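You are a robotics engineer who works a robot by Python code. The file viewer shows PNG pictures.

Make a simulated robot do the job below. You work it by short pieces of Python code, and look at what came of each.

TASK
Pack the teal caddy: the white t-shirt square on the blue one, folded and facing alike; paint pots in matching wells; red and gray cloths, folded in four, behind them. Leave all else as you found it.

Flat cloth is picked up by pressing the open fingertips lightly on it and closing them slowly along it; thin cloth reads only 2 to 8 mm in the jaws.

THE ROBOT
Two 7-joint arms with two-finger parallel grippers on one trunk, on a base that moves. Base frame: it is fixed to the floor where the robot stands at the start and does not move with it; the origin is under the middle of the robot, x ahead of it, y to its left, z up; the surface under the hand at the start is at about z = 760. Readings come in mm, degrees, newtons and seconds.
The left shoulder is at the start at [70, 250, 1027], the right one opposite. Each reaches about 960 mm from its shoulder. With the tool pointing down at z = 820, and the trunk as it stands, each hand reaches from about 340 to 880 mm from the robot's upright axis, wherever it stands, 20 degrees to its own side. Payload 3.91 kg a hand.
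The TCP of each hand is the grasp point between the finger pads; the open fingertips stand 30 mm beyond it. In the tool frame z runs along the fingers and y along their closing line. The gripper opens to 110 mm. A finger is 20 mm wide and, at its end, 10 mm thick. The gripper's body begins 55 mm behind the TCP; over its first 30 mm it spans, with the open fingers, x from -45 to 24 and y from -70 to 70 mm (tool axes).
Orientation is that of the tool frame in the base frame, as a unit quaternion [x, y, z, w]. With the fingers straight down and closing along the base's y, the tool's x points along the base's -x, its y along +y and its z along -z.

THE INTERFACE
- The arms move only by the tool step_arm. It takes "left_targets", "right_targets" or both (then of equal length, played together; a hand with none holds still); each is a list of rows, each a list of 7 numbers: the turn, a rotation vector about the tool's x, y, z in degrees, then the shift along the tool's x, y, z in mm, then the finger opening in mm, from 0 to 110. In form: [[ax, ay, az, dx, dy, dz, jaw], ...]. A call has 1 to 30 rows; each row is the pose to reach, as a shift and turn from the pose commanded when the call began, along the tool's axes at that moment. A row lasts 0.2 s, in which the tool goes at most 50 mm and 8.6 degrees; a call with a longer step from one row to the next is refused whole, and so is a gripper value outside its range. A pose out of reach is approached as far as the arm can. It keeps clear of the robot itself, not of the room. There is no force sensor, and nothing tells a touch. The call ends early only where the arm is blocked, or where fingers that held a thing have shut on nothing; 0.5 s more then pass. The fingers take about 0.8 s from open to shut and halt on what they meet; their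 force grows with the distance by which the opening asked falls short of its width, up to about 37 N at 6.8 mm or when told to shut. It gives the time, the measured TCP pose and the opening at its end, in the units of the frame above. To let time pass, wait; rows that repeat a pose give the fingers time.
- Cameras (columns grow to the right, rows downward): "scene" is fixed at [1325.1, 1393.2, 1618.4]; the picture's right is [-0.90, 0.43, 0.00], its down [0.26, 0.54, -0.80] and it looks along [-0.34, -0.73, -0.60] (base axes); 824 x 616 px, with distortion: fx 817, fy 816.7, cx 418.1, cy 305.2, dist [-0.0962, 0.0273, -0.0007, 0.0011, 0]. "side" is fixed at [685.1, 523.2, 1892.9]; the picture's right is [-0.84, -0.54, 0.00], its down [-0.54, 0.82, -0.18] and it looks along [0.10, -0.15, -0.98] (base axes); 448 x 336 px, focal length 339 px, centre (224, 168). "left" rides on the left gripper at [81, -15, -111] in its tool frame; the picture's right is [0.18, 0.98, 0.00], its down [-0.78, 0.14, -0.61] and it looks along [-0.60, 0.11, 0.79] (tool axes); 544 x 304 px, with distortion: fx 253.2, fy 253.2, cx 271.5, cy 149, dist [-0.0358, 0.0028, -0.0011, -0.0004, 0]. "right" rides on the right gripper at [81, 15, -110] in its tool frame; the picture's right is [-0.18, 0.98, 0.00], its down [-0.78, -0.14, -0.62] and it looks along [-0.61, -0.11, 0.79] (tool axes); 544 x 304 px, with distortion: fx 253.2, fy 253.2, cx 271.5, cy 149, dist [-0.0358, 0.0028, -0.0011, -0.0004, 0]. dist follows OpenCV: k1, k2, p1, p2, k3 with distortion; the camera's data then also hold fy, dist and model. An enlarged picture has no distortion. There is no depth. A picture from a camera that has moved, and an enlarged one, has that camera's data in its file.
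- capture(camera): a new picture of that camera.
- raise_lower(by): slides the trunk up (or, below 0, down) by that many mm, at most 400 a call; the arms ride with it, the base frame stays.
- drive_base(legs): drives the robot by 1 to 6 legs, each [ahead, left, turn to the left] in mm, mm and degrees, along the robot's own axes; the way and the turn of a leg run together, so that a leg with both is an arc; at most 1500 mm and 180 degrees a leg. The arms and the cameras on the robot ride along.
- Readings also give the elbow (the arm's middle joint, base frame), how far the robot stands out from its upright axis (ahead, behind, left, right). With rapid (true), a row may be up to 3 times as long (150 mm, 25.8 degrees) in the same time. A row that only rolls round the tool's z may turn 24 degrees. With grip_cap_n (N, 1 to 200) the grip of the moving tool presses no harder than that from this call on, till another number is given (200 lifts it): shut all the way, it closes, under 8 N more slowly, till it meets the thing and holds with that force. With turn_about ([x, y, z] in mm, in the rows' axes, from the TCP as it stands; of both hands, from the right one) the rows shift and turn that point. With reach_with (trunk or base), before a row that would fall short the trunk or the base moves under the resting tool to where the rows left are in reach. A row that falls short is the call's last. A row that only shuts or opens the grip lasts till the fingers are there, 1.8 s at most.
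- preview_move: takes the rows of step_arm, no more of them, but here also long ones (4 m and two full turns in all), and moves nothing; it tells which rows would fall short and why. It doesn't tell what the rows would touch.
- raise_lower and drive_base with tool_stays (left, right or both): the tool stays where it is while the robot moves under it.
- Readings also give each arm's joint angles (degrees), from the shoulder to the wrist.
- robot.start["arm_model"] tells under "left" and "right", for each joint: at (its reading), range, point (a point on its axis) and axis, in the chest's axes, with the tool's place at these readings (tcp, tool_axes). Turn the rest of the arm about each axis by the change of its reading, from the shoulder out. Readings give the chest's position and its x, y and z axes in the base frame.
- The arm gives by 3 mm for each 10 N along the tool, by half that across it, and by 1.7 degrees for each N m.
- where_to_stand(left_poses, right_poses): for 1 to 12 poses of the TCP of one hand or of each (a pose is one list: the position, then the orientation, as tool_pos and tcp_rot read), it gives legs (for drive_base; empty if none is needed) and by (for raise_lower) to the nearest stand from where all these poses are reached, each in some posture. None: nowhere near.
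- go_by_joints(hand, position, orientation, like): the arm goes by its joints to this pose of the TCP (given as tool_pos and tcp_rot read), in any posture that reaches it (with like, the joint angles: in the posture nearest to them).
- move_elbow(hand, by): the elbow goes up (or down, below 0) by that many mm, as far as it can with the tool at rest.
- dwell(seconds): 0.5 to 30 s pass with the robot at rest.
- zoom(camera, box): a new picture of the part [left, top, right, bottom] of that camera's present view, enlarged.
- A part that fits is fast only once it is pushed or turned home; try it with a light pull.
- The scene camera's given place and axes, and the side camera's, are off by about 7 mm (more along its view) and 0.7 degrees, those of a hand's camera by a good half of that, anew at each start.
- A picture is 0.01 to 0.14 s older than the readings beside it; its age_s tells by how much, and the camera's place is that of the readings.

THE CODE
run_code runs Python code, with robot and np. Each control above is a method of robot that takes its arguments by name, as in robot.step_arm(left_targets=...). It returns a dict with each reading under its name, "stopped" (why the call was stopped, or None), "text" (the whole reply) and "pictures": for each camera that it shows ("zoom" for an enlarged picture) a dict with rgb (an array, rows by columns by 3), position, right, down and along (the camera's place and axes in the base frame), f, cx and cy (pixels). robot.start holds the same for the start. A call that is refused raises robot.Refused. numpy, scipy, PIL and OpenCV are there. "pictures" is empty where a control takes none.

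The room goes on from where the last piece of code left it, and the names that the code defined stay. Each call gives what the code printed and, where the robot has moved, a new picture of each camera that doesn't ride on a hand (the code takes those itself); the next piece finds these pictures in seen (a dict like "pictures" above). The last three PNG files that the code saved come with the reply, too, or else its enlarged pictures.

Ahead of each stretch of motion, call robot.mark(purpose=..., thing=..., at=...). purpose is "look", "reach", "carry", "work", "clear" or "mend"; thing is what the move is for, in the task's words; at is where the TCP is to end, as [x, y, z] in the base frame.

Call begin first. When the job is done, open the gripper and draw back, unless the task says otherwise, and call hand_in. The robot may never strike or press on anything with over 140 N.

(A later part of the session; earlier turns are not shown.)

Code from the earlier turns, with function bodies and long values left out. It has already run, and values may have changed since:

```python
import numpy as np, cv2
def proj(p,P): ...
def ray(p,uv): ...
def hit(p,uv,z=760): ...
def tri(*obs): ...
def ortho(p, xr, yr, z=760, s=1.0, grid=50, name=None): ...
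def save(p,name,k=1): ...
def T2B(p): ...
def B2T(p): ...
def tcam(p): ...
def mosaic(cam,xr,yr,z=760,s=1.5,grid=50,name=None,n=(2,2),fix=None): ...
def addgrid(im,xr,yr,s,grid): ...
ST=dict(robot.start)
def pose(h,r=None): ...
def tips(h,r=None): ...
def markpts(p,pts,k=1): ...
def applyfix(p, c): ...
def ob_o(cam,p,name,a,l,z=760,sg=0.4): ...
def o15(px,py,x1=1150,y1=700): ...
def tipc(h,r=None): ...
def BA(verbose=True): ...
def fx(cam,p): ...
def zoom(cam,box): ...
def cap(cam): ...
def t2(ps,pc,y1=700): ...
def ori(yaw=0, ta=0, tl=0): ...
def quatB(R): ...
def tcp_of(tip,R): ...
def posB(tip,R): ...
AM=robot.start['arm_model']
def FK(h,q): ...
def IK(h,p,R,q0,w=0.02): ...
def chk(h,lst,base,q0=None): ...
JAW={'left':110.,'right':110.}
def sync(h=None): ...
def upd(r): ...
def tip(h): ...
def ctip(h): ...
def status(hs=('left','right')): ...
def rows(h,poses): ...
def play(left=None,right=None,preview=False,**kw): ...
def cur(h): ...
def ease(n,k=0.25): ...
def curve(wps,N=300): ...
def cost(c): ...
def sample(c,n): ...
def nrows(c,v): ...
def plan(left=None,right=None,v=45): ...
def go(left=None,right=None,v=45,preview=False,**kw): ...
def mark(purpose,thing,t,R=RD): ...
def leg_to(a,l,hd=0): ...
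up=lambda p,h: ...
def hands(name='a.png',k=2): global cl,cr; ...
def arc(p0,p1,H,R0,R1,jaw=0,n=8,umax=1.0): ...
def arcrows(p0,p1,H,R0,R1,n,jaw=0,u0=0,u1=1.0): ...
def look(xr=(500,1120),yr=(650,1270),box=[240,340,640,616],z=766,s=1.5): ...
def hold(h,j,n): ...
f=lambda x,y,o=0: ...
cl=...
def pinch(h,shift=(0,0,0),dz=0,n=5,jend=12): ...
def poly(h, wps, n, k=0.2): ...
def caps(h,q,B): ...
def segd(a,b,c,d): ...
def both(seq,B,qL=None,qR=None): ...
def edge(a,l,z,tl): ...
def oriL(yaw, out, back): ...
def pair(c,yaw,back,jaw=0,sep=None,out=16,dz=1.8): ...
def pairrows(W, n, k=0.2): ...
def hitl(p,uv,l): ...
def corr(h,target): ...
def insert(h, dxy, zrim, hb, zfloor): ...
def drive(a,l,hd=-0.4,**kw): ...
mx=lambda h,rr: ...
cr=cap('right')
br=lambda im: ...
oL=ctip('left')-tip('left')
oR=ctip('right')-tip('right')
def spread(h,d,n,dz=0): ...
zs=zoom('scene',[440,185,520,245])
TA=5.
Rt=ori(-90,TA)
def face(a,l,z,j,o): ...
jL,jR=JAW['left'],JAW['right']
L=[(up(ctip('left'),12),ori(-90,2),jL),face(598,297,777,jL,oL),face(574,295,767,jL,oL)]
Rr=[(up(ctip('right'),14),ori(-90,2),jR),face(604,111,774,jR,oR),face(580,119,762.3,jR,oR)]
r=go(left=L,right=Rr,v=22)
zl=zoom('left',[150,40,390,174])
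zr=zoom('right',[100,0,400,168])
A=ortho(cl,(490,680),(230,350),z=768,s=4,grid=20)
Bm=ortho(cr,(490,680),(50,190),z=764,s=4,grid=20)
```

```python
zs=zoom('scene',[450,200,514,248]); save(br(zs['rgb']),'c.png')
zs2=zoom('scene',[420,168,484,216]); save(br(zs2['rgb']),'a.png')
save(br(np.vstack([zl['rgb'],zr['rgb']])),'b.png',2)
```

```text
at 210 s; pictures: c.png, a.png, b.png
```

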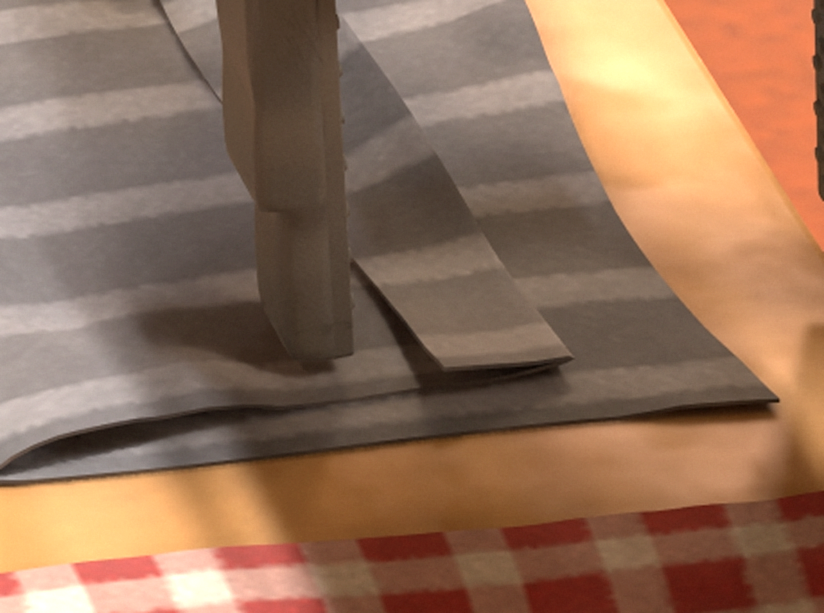

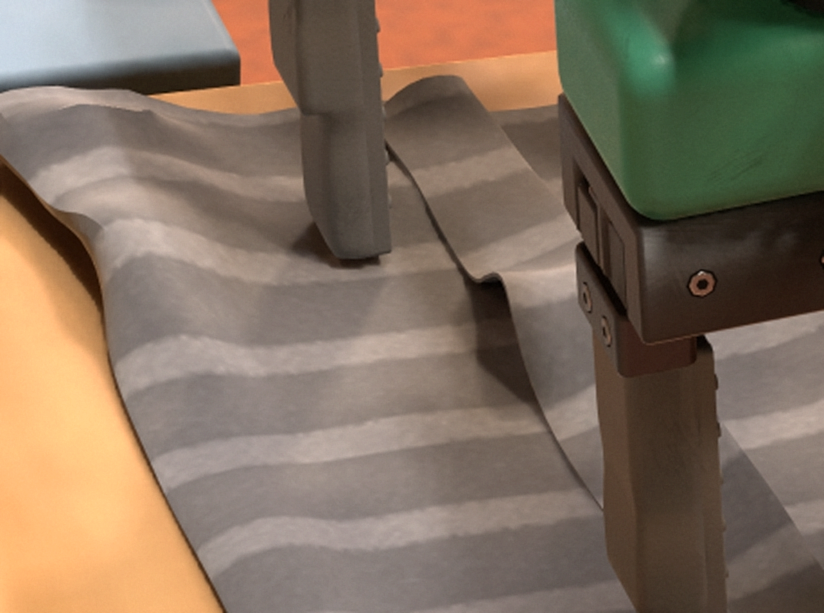

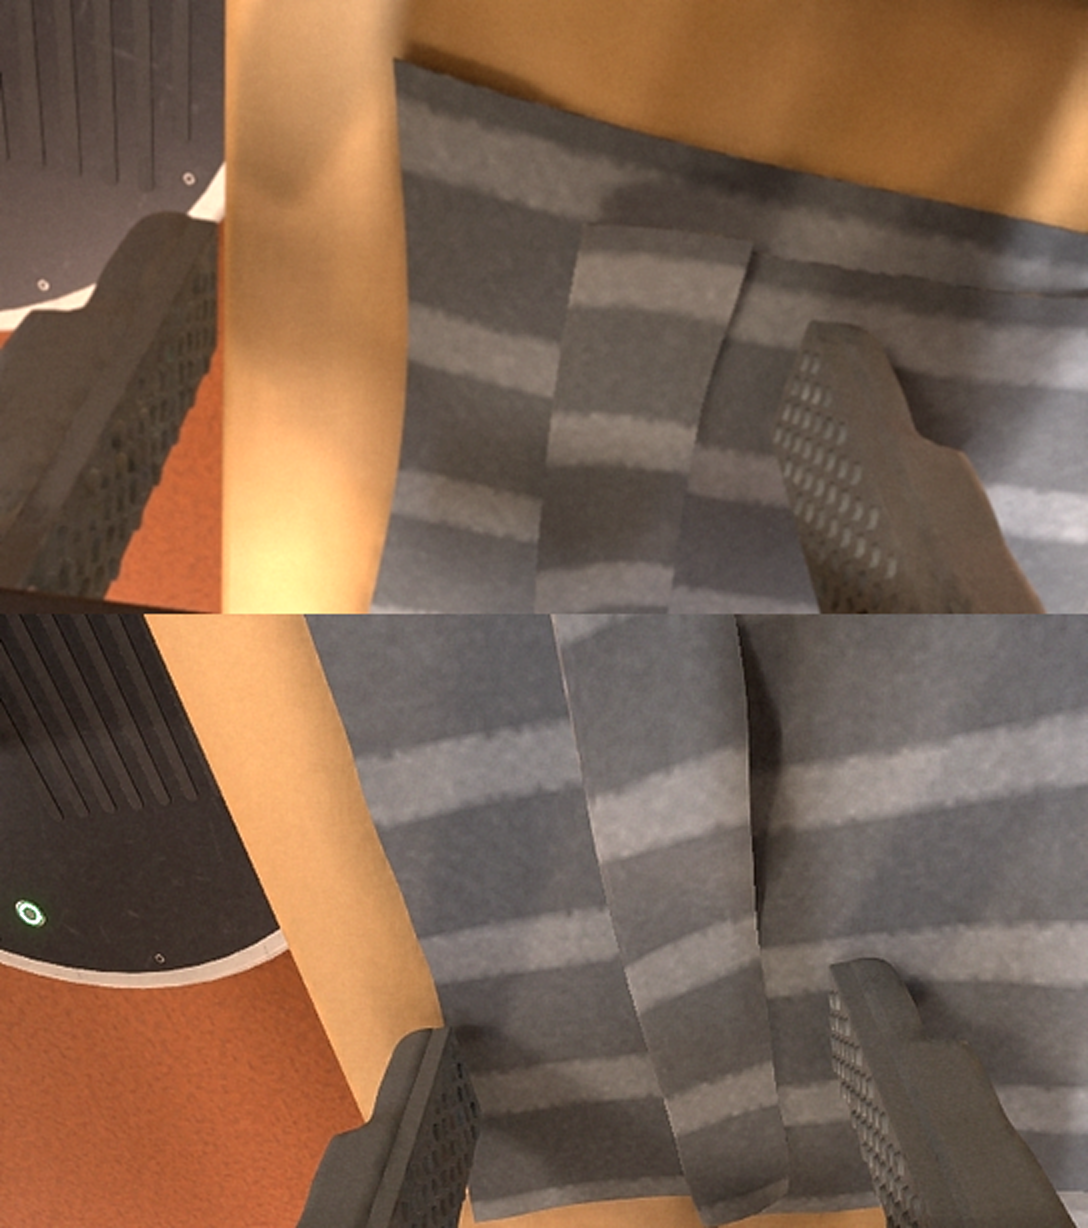

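```python
oL=oL+[0,-0.5,-0.5]; oR=oR+[-0.3,0,0.4]
L=[face(569,298,766.0,jL,oL),face(563.5,300,766.0,jL,oL),face(561.5,300,767.3,jL,oL),face(559,300,770.5,jL,oL)]
Rr=[face(576,127,761.3,jR,oR),face(570.5,131,761.3,jR,oR),face(568.5,131,762.6,jR,oR),face(566,131,765.8,jR,oR)]
both([((L[-1][0],Rt),(Rr[-1][0],Rt))],np.array([85,210,1176,-0.9]))
r=play(left=L,right=Rr); print(r['stopped']); status()
def flaplook():
    global zl,zr
    zl=zoom('left',[150,40,390,174]); zr=zoom('right',[100,0,400,168])
    save(br(np.vstack([zl['rgb'][::-1,::-1],zr['rgb'][::-1,::-1]])),'b.png',2)
    save(br(zoom('scene',[420,170,525,249])['rgb']),'c.png')
flaplook()
```

```text
[521. 302. 774.] [  84.   31. -113.  114.   79.  -69.   -4.] 0.0 [  79.   27. -107.  109. -101.   73.   -7.] 0.0 clear 12 (4, 5)
None
left tip [519.1 299.8 773.4] cmd [520.8 301.6 774. ] rot err [ 0.1 -0.3  0. ] jaw 80.9 q [  90.   28. -120.  116.   81.  -63.   -0.] elb [ 525.  628. 1166.]
right tip [534.4 130.3 767.9] cmd [536.5 132.3 767.8] rot err [-0.  -0.3  0.2] jaw 63.8 q [  82.   27. -111.  111. -101.   70.   -5.] elb [ 511. -213. 1122.]
base [ 85.2 209.9] -0.9 chest z 1177.7 t 211.7
at 212 s; pictures: scene, side, b.png, c.png
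```

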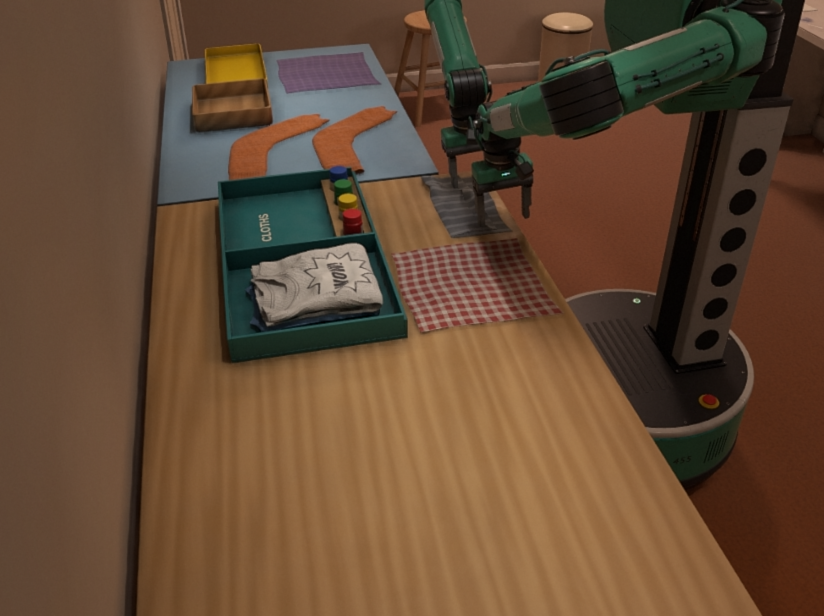

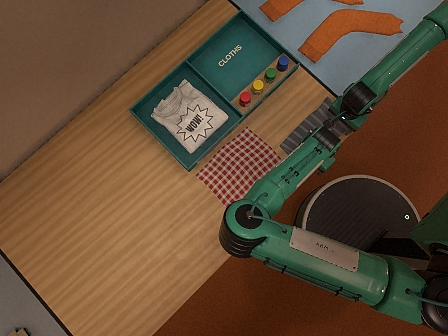

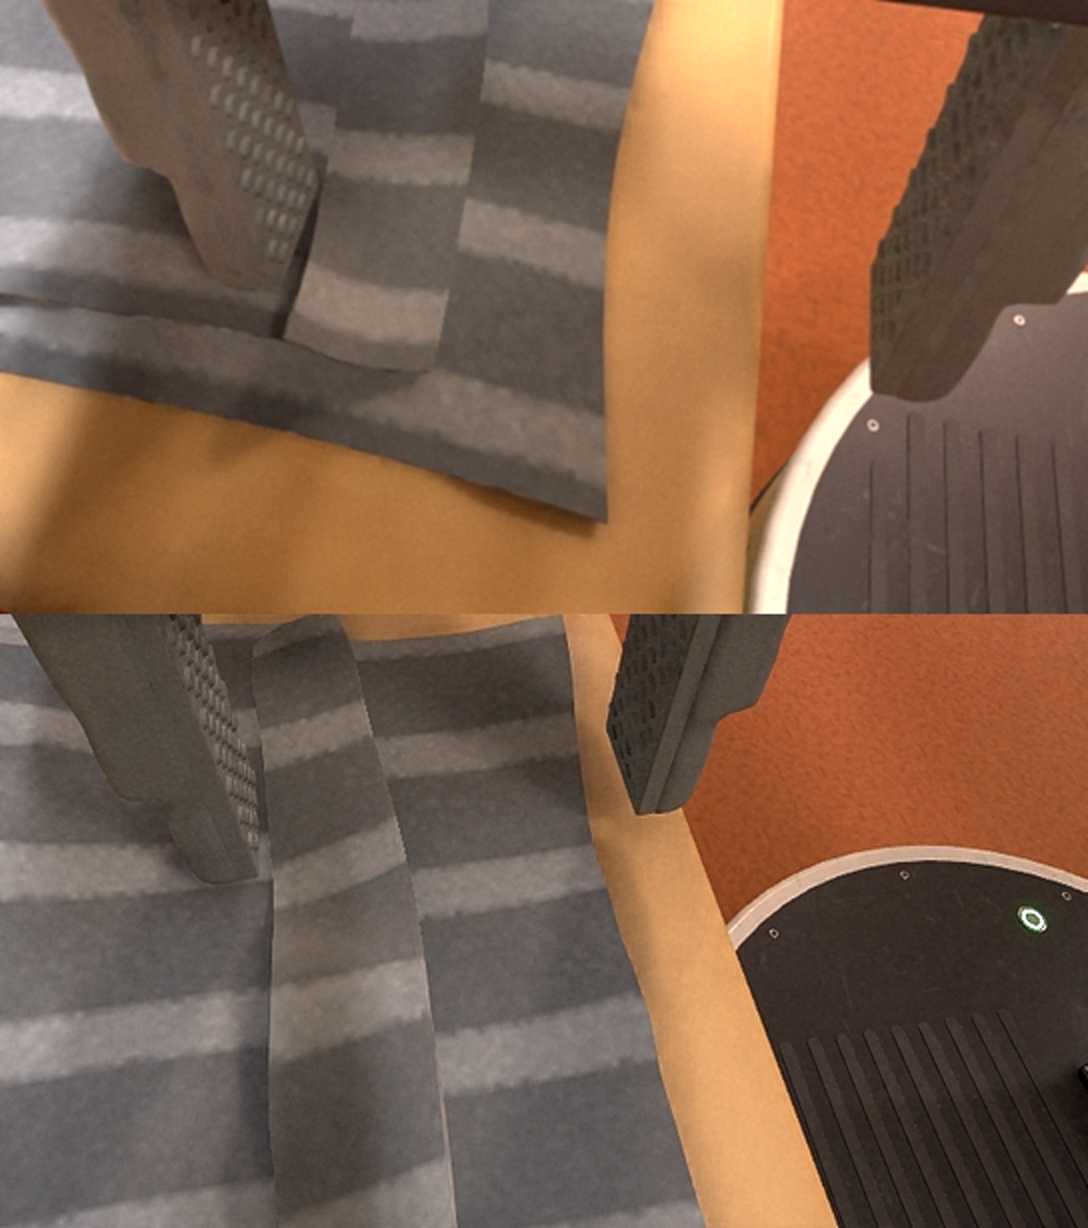

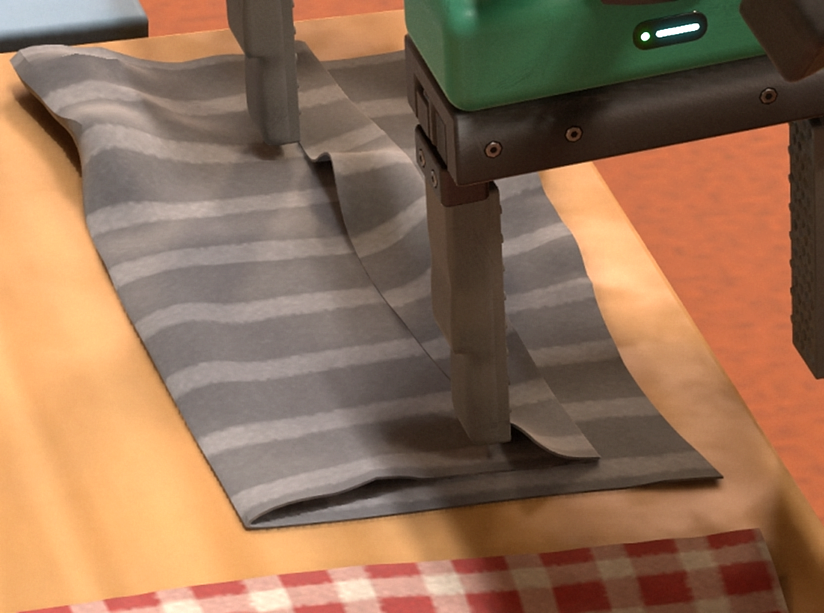

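```python
cl=cap('left');cr=cap('right')
A=ortho(cl,(480,660),(230,350),z=765,s=4,grid=20); Bm=ortho(cr,(480,660),(50,210),z=762,s=4,grid=20)
save(br(np.hstack([A,Bm])),'b.png')
save(br(zoom('scene',[428,168,488,213])['rgb']),'c.png')
```

```text
at 212 s; pictures: b.png, c.png
```

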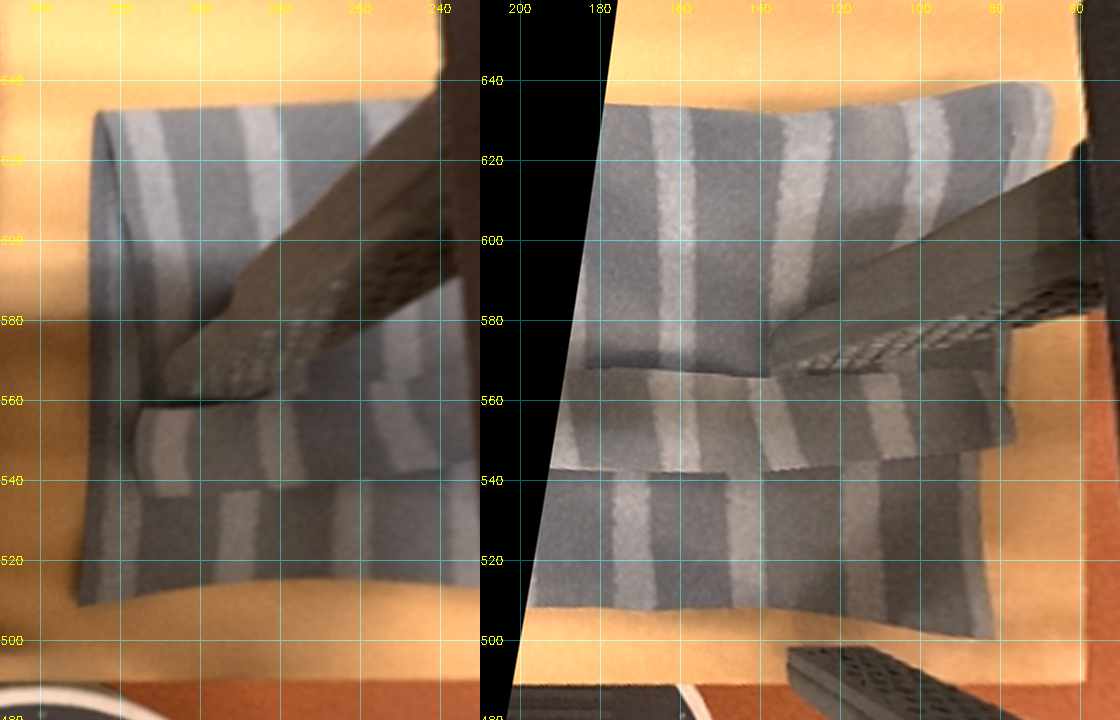

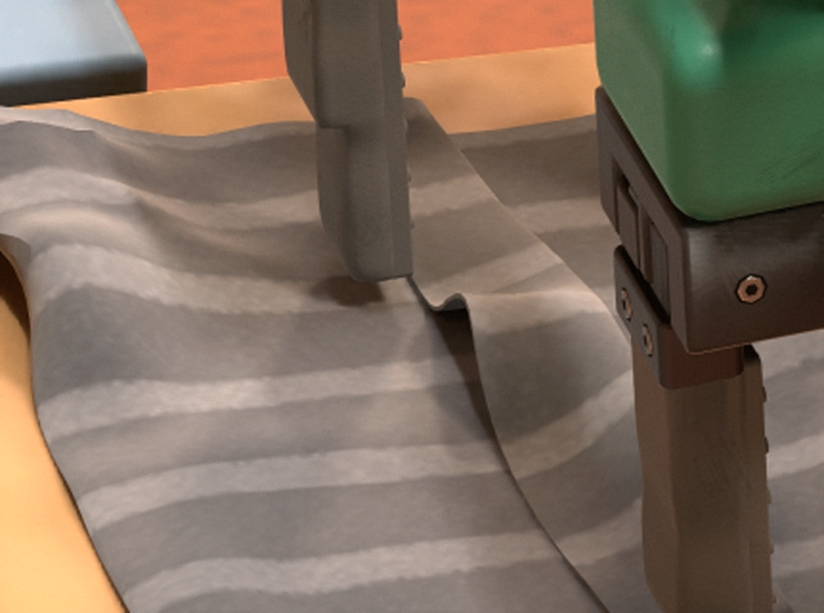

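```python
L=[face(557.3,300,772.7,jL,oL),face(555.2,300,775,jL,oL),face(550.8,300,778.3,jL,oL),face(545,300,779.5,jL,oL),face(540,300,779.5,jL,oL)]
Rr=[face(567.5,131,765,jR,oR),face(567.5,131,763,jR,oR),face(566.5,131,762.2,jR,oR),face(565.5,131,762.2,jR,oR),face(565,131,762.2,jR,oR)]
r=play(left=L,right=Rr); print(r['stopped']); status(); flaplook()
```

```text
None
left tip [500.6 300.2 782.5] cmd [501.8 301.6 783. ] rot err [-0.  -0.3  0. ] jaw 80.9 q [  90.   29. -120.  119.   80.  -64.    3.] elb [ 524.  631. 1169.]
right tip [534.  130.6 764.4] cmd [535.5 132.3 764.2] rot err [-0.1 -0.2  0.2] jaw 63.8 q [  82.   27. -111.  111. -102.   70.   -5.] elb [ 511. -213. 1120.]
base [ 85.2 209.9] -0.9 chest z 1177.7 t 213.1
at 213 s; pictures: scene, side, b.png, c.png
```

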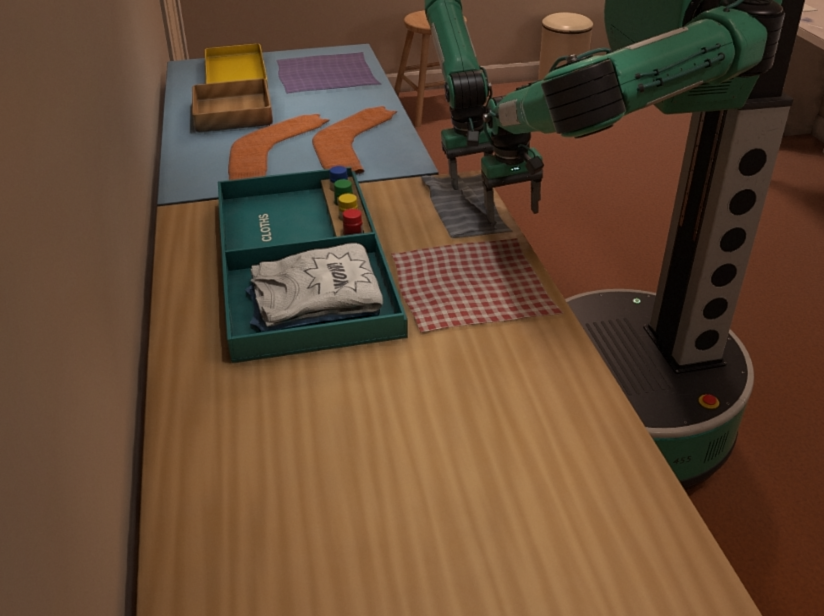

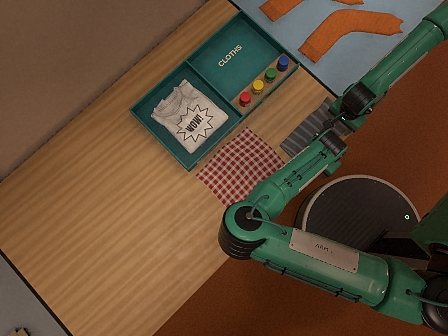

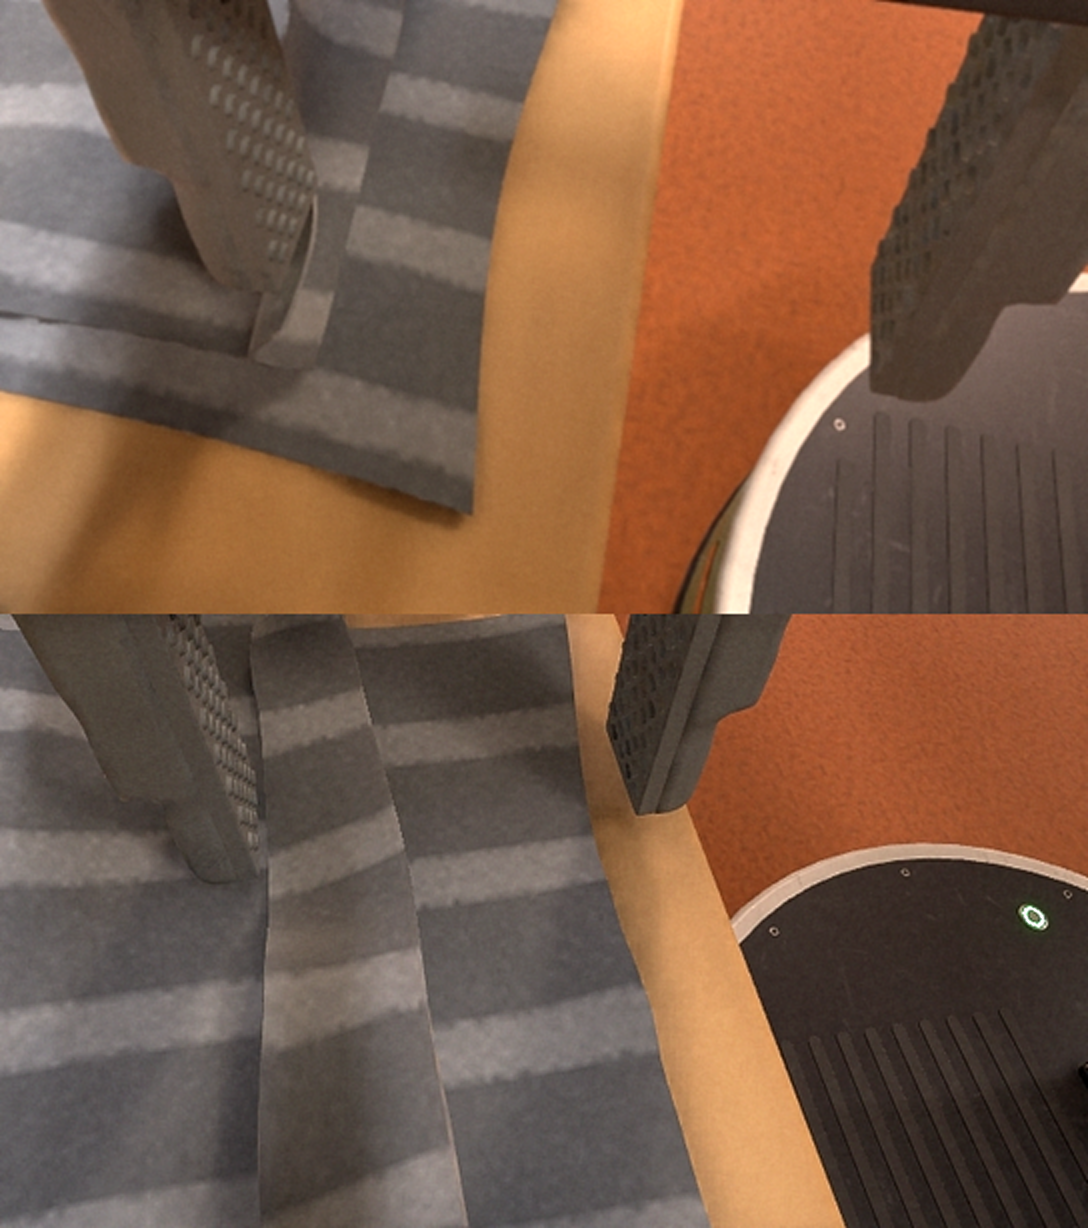

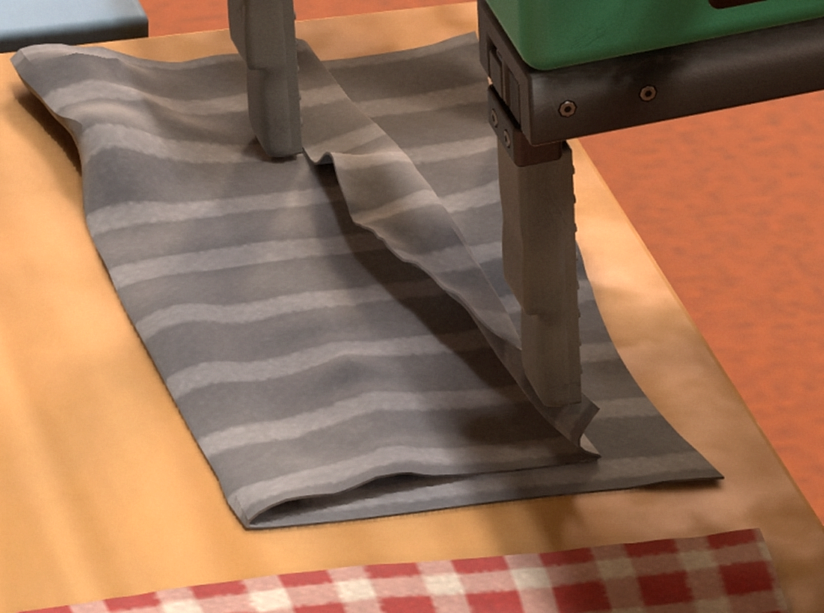

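```python
pl=[(539,779.5),(538,779.3),(536,779),(533,778.5),(530,777.5),(526,776),(522,773.5),(519,771)]
pr=[(563.8,762.8),(562.4,766),(560,770.2),(555.8,773.8),(550.5,775.5),(544,775.8),(537,775),(530,772.5)]
r=play(left=[face(a,300,z,jL,oL) for a,z in pl],right=[face(a,131,z,jR,oR) for a,z in pr]); print(r['stopped']); status(); flaplook()
```

```text
None
left tip [478.9 300.  774. ] cmd [480.8 301.6 774.5] rot err [ 0.1 -0.3  0. ] jaw 80.9 q [  90.   28. -121.  122.   77.  -63.    7.] elb [ 525.  628. 1164.]
right tip [497.8 131.1 774.4] cmd [500.5 132.3 774.5] rot err [ 0.1 -0.2  0. ] jaw 63.8 q [  82.   28. -111.  117. -104.   71.    1.] elb [ 509. -219. 1120.]
base [ 85.2 209.9] -0.9 chest z 1176.4 t 215.1
at 215 s; pictures: scene, side, b.png, c.png
```

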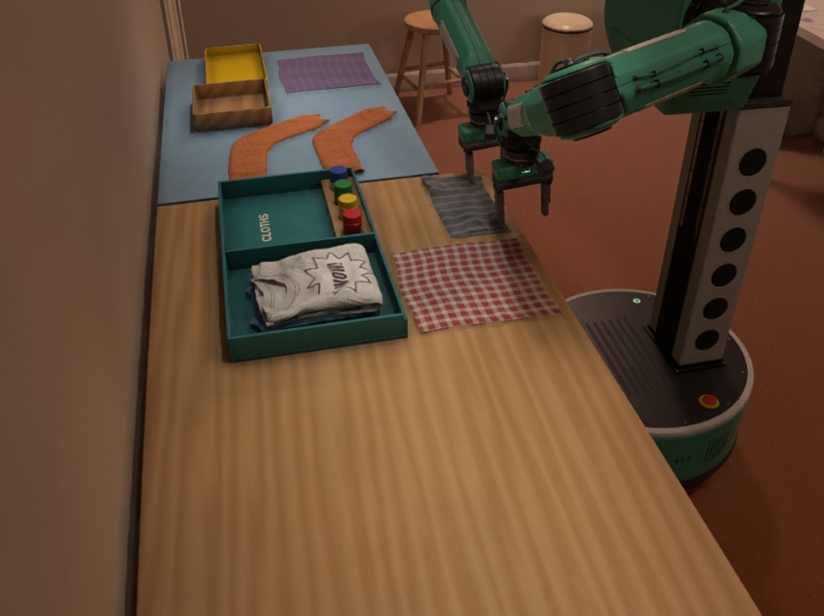

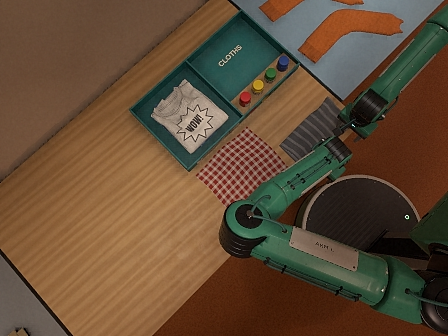

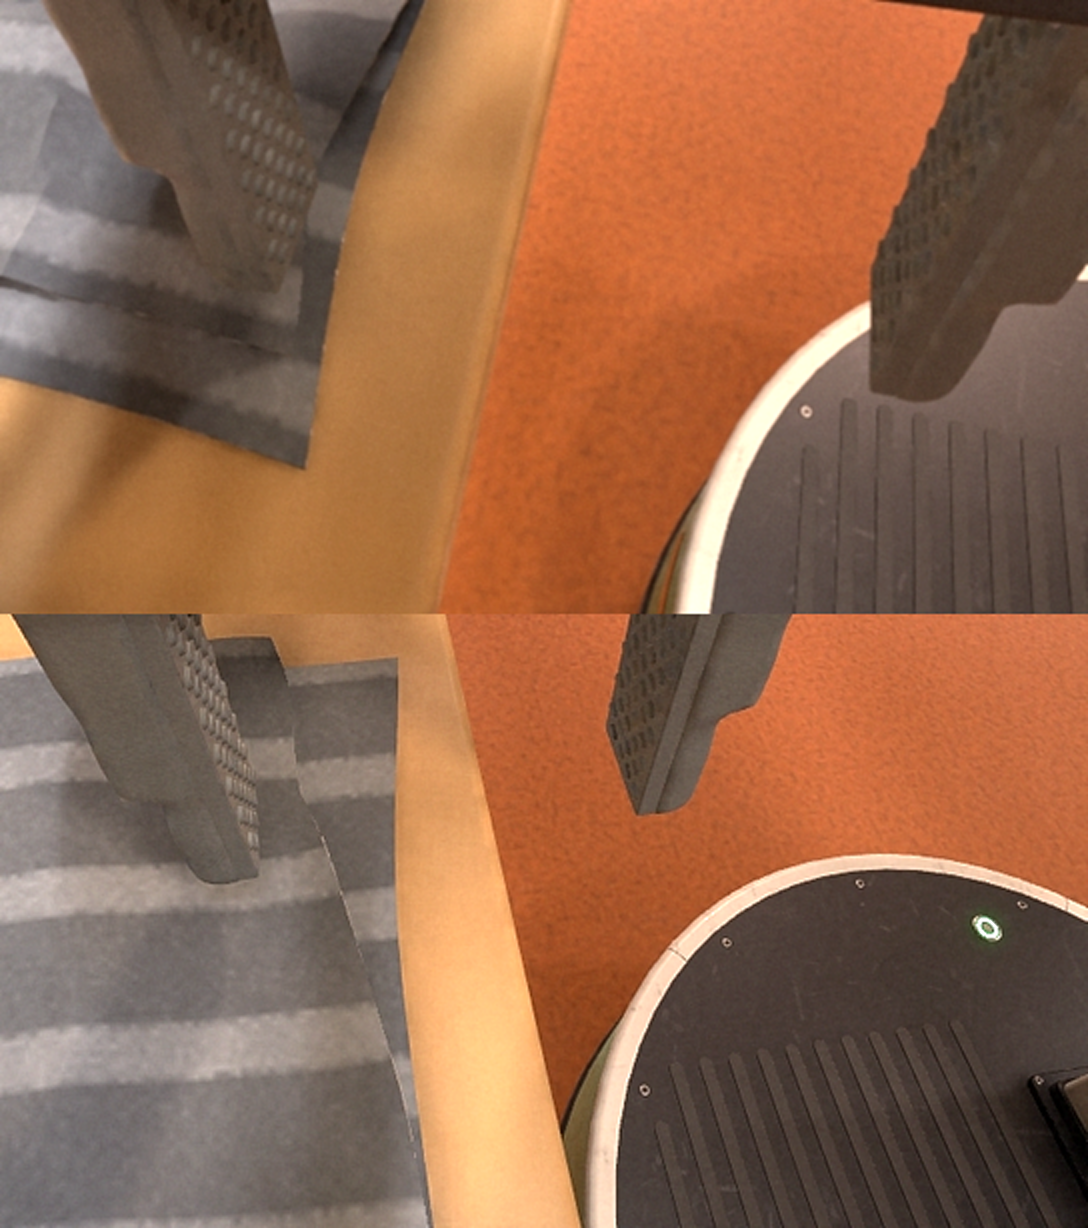

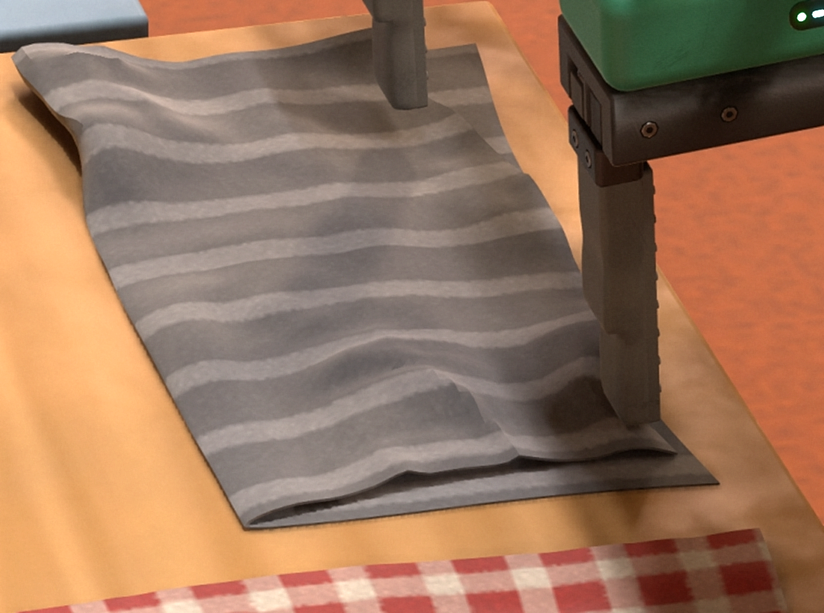

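```python
cl=cap('left');cr=cap('right')
A=ortho(cl,(480,660),(230,350),z=765,s=4,grid=20); Bm=ortho(cr,(480,660),(50,210),z=762,s=4,grid=20)
save(br(np.hstack([A,Bm])),'b.png')
save(br(mosaic('side',(470,680),(40,360),z=765,s=3,grid=20,n=(1,2))),'a.png')
save(br(mosaic('scene',(470,680),(40,360),z=765,s=3,grid=20,n=(1,2))),'c.png')
```

```text
at 215 s; pictures: b.png, a.png, c.png
```

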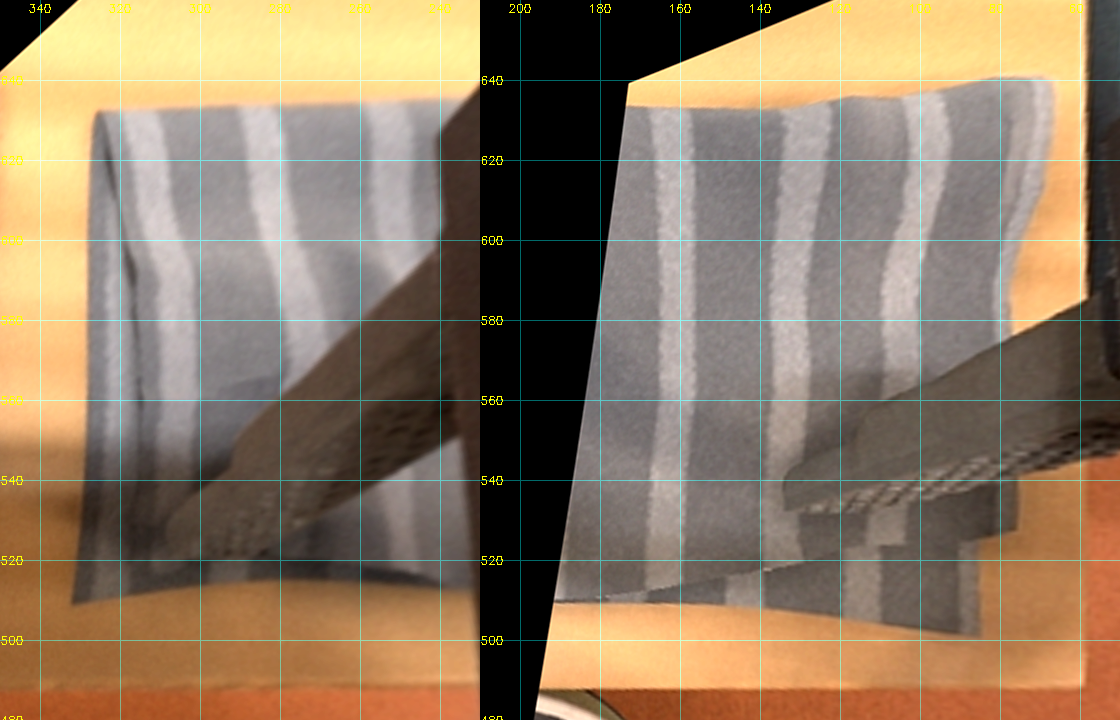

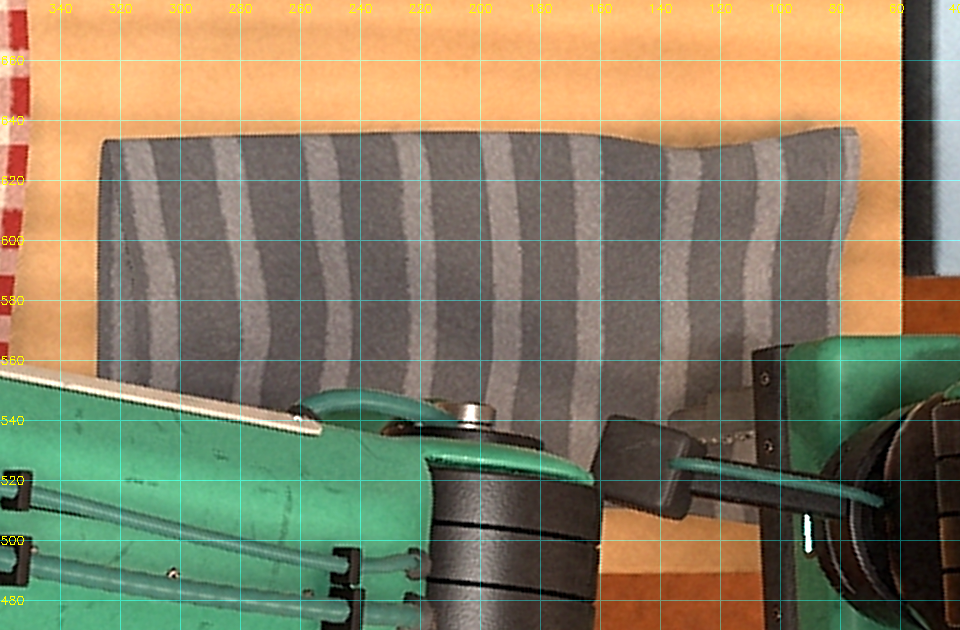

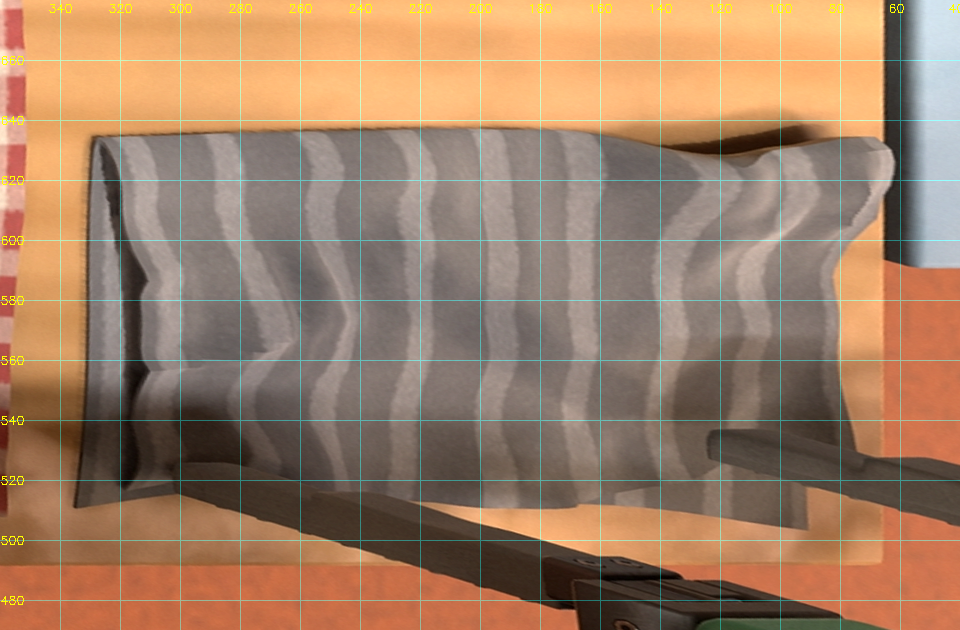

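```python
print(AM['right']['range'])
for B in ([195,400,1176,-0.5],[180,380,1176,-0.5],[210,420,1140,-0.5]):
    B=np.array(B,float); print('BASE',B)
    SB=(np.array([600,570,880.]),ori(-90))
    seq=[(SB,(np.array([572,204,760.]),ori(0))),(SB,(np.array([600,200,960.]),ori(-20))),(SB,(np.array([880,146,950.]),ori(-90))),(SB,(np.array([1005,146,775.]),ori(-90,15))),
     ((np.array([634,570,764.]),ori(-90)),(np.array([634,390,760.]),ori(-90))),((np.array([570,570,880.]),ori(-90)),(np.array([570,390,880.]),ori(-90))),((np.array([690,570,768.]),ori(-90,20)),(np.array([690,390,764.]),ori(-90,20))),
     ((np.array([600,720,880.]),ori(-90)),(np.array([632,480,760.]),ori(0))),((np.array([600,720,880.]),ori(-90)),(np.array([1005,278,775.]),ori(-90,15)))]
    both(seq,B)
```

```text
[[-66.0, 170.0], [-23.0, 147.0], [-147.0, 147.0], [2.0, 144.0], [-164.0, 164.0], [-115.0, 115.0], [-172.0, 172.0]]
BASE [ 1.950e+02  4.000e+02  1.176e+03 -5.000e-01]
[600. 570. 880.] [  96.   47. -111.  131.   82.  -75.   -4.] 0.0 [  81.   47. -117.  128. -117.   68.  -93.] 0.0 clear 266 (4, 3)
[600. 570. 880.] [  93.   47. -107.  131.   81.  -77.   -5.] 0.0 [ 102.   52. -103.  133.  -87.   83.  -80.] 0.0 clear 250 (2, 3)
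[600. 570. 880.] [  91.   48. -105.  131.   81.  -79.   -5.] 0.0 [  97.   37. -103.   79.  -83.   83.  -49.] 0.0 clear 379 (2, 5)
[600. 570. 880.] [  89.   48. -104.  131.   80.  -80.   -5.] 0.0 [  77.    3. -100.    6.  -80.   87.  -87.] 45.2 clear 324 (1, 0)
[634. 570. 764.] [  76.   45. -106.  119.   68.  -73.  -10.] 0.0 [  70.   20.  -99.  108. -113.   81.    0.] 0.0 clear 24 (4, 5)
[570. 570. 880.] [  86.   49. -101.  136.   78.  -82.   -1.] 0.0 [  84.   20.  -97.  123. -100.   85.   14.] 0.0 clear 24 (2, 5)
[690. 570. 768.] [  75.   37. -100.   96.   94.  -82.  -32.] 0.0 [ 73.  16. -98.  84. -86.  84. -22.] 0.0 clear 27 (4, 5)
[600. 720. 880.] [ 82.  74. -96. 132.  80. -82. -31.] 0.0 [  77.    6. -107.   98. -105.   75.  -84.] 0.0 clear 152 (4, 1)
[600. 720. 880.] [ 82.  74. -96. 132.  80. -82. -31.] 0.0 [ 77.  -7. -93.   6. -87.  86. -78.] 53.8 clear 383 (0, 0)
BASE [ 1.800e+02  3.800e+02  1.176e+03 -5.000e-01]
[600. 570. 880.] [  96.   50. -111.  130.   83.  -75.   -9.] 0.0 [  82.   43. -117.  125. -115.   68.  -92.] 0.0 clear 266 (4, 3)
[600. 570. 880.] [  93.   50. -107.  130.   82.  -77.  -10.] 0.0 [ 102.   48. -103.  130.  -86.   82.  -80.] 0.0 clear 248 (2, 3)
[600. 570. 880.] [  91.   51. -105.  130.   81.  -79.  -10.] 0.0 [  97.   33. -103.   75.  -82.   83.  -50.] 0.0 clear 379 (1, 5)
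[600. 570. 880.] [  89.   51. -104.  130.   81.  -79.  -10.] 0.0 [  77.    1. -101.    6.  -79.   85.  -86.] 57.7 clear 331 (2, 0)
[634. 570. 764.] [  76.   47. -105.  117.   69.  -72.  -14.] 0.0 [  72.   17. -100.  103. -111.   80.   -1.] 0.0 clear 25 (4, 5)
[570. 570. 880.] [  86.   53. -101.  135.   79.  -82.   -6.] 0.0 [ 85.  17. -98. 119. -99.  84.  12.] 0.0 clear 27 (2, 5)
[690. 570. 768.] [  76.   38. -100.   93.   94.  -83.  -35.] 0.0 [ 74.  12. -98.  79. -85.  84. -24.] 0.0 clear 22 (4, 5)
[600. 720. 880.] [ 82.  75. -95. 129.  81. -81. -35.] 0.0 [  77.    3. -106.   93. -104.   74.  -87.] 0.0 clear 145 (4, 1)
[600. 720. 880.] [ 82.  75. -95. 129.  80. -81. -35.] 0.0 [ 77.  -8. -94.   6. -86.  85. -77.] 68.8 clear 381 (0, 0)
BASE [ 2.10e+02  4.20e+02  1.14e+03 -5.00e-01]
[600. 570. 880.] [ 101.   44. -110.  134.   87.  -76.   -0.] 0.0 [  84.   53. -116.  134. -114.   71.  -94.] 0.0 clear 268 (4, 3)
[600. 570. 880.] [  98.   44. -107.  134.   87.  -78.   -0.] 0.0 [ 107.   56. -102.  135.  -81.   85.  -83.] 0.0 clear 249 (2, 3)
[600. 570. 880.] [  97.   45. -105.  134.   86.  -79.   -0.] 0.0 [ 102.   40. -105.   82.  -80.   85.  -50.] 0.0 clear 380 (3, 5)
[600. 570. 880.] [  96.   45. -104.  134.   86.  -80.   -0.] 0.0 [  79.    4. -101.    6.  -79.   91.  -88.] 26.7 clear 310 (2, 0)
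[634. 570. 764.] [  81.   43. -107.  123.   71.  -74.   -5.] 0.0 [  73.   24.  -98.  114. -110.   83.    2.] 0.0 clear 27 (4, 5)
[570. 570. 880.] [  93.   45. -101.  139.   84.  -82.    4.] 0.0 [ 88.  23. -96. 128. -95.  86.  16.] 0.0 clear 23 (4, 5)
[690. 570. 768.] [  80.   37. -102.  101.   97.  -83.  -27.] 0.0 [ 77.  20. -99.  92. -83.  84. -19.] 0.0 clear 29 (4, 5)
[600. 720. 880.] [ 89.  72. -97. 136.  84. -85. -26.] 0.0 [  81.    9. -106.  105. -103.   76.  -81.] 0.0 clear 146 (4, 1)
[600. 720. 880.] [ 89.  72. -97. 136.  84. -85. -26.] 0.0 [ 79.  -5. -92.   6. -87.  91. -79.] 32.8 clear 385 (0, 0)
at 215 s; pictures: none, as the robot has not moved
```

```python
for B in ([230,400,1176,-0.5],[215,400,1176,-0.5]):
    B=np.array(B,float); print('BASE',B)
    SB=(np.array([640,575,880.]),ori(-90))
    seq=[(SB,(np.array([572,204,760.]),ori(0))),(SB,(np.array([620,200,950.]),ori(-20))),(SB,(np.array([880,146,950.]),ori(-90))),(SB,(np.array([995,146,775.]),ori(-90,0))),
     ((np.array([634,570,764.]),ori(-90)),(np.array([634,390,760.]),ori(-90))),((np.array([600,570,880.]),ori(-90)),(np.array([600,390,880.]),ori(-90))),((np.array([700,570,768.]),ori(-90,20)),(np.array([700,390,764.]),ori(-90,20))),
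     ((np.array([600,720,880.]),ori(-90)),(np.array([660,480,760.]),ori(0))),((np.array([600,720,880.]),ori(-90)),(np.array([995,278,775.]),ori(-90,0)))]
    both(seq,B)
print(ST['left_joint angles'],{k:v for k,v in ST.items() if 'stand' in k or 'out' in k})
```

```text
BASE [ 2.300e+02  4.000e+02  1.176e+03 -5.000e-01]
[640. 575. 880.] [  96.   47. -111.  131.   82.  -75.   -6.] 0.0 [  80.   48. -119.  133. -121.   70.  -88.] 0.0 clear 275 (4, 3)
[640. 575. 880.] [  93.   48. -107.  131.   81.  -77.   -6.] 0.0 [ 100.   53. -103.  135.  -89.   82.  -78.] 0.0 clear 257 (2, 3)
[640. 575. 880.] [  91.   49. -105.  131.   81.  -79.   -6.] 0.0 [  98.   41. -103.   87.  -84.   83.  -45.] 0.0 clear 365 (1, 5)
[640. 575. 880.] [  89.   49. -104.  131.   80.  -80.   -7.] 0.0 [  80.   22. -101.   46.  -87.   73.  -65.] 0.0 clear 390 (0, 0)
[634. 570. 764.] [  74.   46. -106.  125.   65.  -74.   -6.] 0.0 [  72.   20. -103.  113. -113.   80.    6.] 0.0 clear 22 (4, 5)
[600. 570. 880.] [  85.   49. -101.  137.   78.  -83.   -1.] 0.0 [ 85.  20. -99. 124. -99.  84.  15.] 0.0 clear 28 (2, 5)
[700. 570. 768.] [  75.   39. -100.  101.   92.  -82.  -29.] 0.0 [ 73.  17. -99.  89. -86.  82. -18.] 0.0 clear 24 (4, 5)
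[600. 720. 880.] [ 80.  77. -95. 137.  78. -82. -28.] 0.0 [  78.    5. -107.   99. -105.   74.  -83.] 0.0 clear 148 (4, 1)
[600. 720. 880.] [ 80.  77. -95. 137.  78. -82. -28.] 0.0 [ 77.   9. -95.  41. -93.  76. -58.] 0.0 clear 390 (0, 0)
BASE [ 2.150e+02  4.000e+02  1.176e+03 -5.000e-01]
[640. 575. 880.] [  96.   47. -111.  128.   83.  -74.   -8.] 0.0 [  81.   48. -118.  131. -119.   69.  -90.] 0.0 clear 275 (4, 3)
[640. 575. 880.] [  93.   48. -107.  128.   82.  -77.   -8.] 0.0 [ 100.   52. -103.  133.  -88.   82.  -80.] 0.0 clear 258 (2, 3)
[640. 575. 880.] [  91.   48. -105.  128.   82.  -78.   -8.] 0.0 [  97.   39. -103.   84.  -83.   83.  -47.] 0.0 clear 353 (2, 5)
[640. 575. 880.] [  90.   48. -104.  128.   81.  -79.   -8.] 0.0 [  79.   18. -101.   39.  -86.   73.  -69.] 0.0 clear 390 (0, 0)
[634. 570. 764.] [  75.   45. -107.  122.   66.  -73.   -8.] 0.0 [  72.   20. -103.  111. -112.   79.    4.] 0.0 clear 23 (4, 5)
[600. 570. 880.] [  86.   49. -101.  135.   79.  -82.   -3.] 0.0 [ 85.  20. -99. 122. -99.  84.  12.] 0.0 clear 25 (4, 5)
[700. 570. 768.] [  75.   38. -101.   98.   93.  -82.  -30.] 0.0 [ 74.  16. -99.  86. -86.  83. -21.] 0.0 clear 27 (2, 5)
[600. 720. 880.] [ 82.  76. -96. 135.  79. -82. -29.] 0.0 [  78.    6. -107.   97. -105.   74.  -85.] 0.0 clear 158 (4, 1)
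[600. 720. 880.] [ 81.  76. -96. 135.  79. -82. -29.] 0.0 [ 77.   5. -94.  33. -92.  76. -62.] 0.0 clear 390 (0, 0)
[89.6, 28.1, -121.3, 121.8, 76.8, -63.3, 6.6] {'stands out': [510.0, 290.0, 500.0, 500.0], "left joints allow a turn about the tool's z of": [180.0, -170.0], "right joints allow a turn about the tool's z of": [180.0, -170.0]}
at 215 s; pictures: none, as the robot has not moved
```

```python
mark('reach','gray cloth',np.array([572,204,790.]),ori(0))
P=plan(left=[(up(ctip('left'),25),Rt,jL),(np.array([517,387,865.]),ori(-90),44)],right=[(up(ctip('right'),22),ori(-84,4),jR),(np.array([439,15.5,812.]),ori(0),46)],v=45)
print(len(P['left']),mx('left',P['left']),mx('right',P['right']))
r=play(**P); print(r['stopped'])
if not r['stopped']:
    r=drive(220,400,-0.5); print(r['stopped'])
status(); hands()
save(br(mosaic('side',(470,680),(40,360),z=765,s=3,grid=20,n=(1,2))),'b.png')
```

```text
15 (np.float64(11.915428721159183), np.float64(0.6575047708501056)) (np.float64(18.590978120098598), np.float64(7.330065301168629))
None
None
left tip [645.  581.4 864.4] cmd [646.8 583.  865.1] rot err [0. 0. 0.] jaw 44.5 q [ 102.   44. -120.  129.   82.  -68.   -5.] elb [ 585.  918. 1229.]
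right tip [570.3 209.3 811.4] cmd [572.4 210.3 811.1] rot err [0. 0. 0.] jaw 45.7 q [  95.   46. -126.  137. -113.   66.  -86.] elb [ 575. -126. 1191.]
base [220.7 399.9] -0.5 chest z 1176.6 t 220.8
at 221 s; pictures: scene, side, a.png, b.png
```

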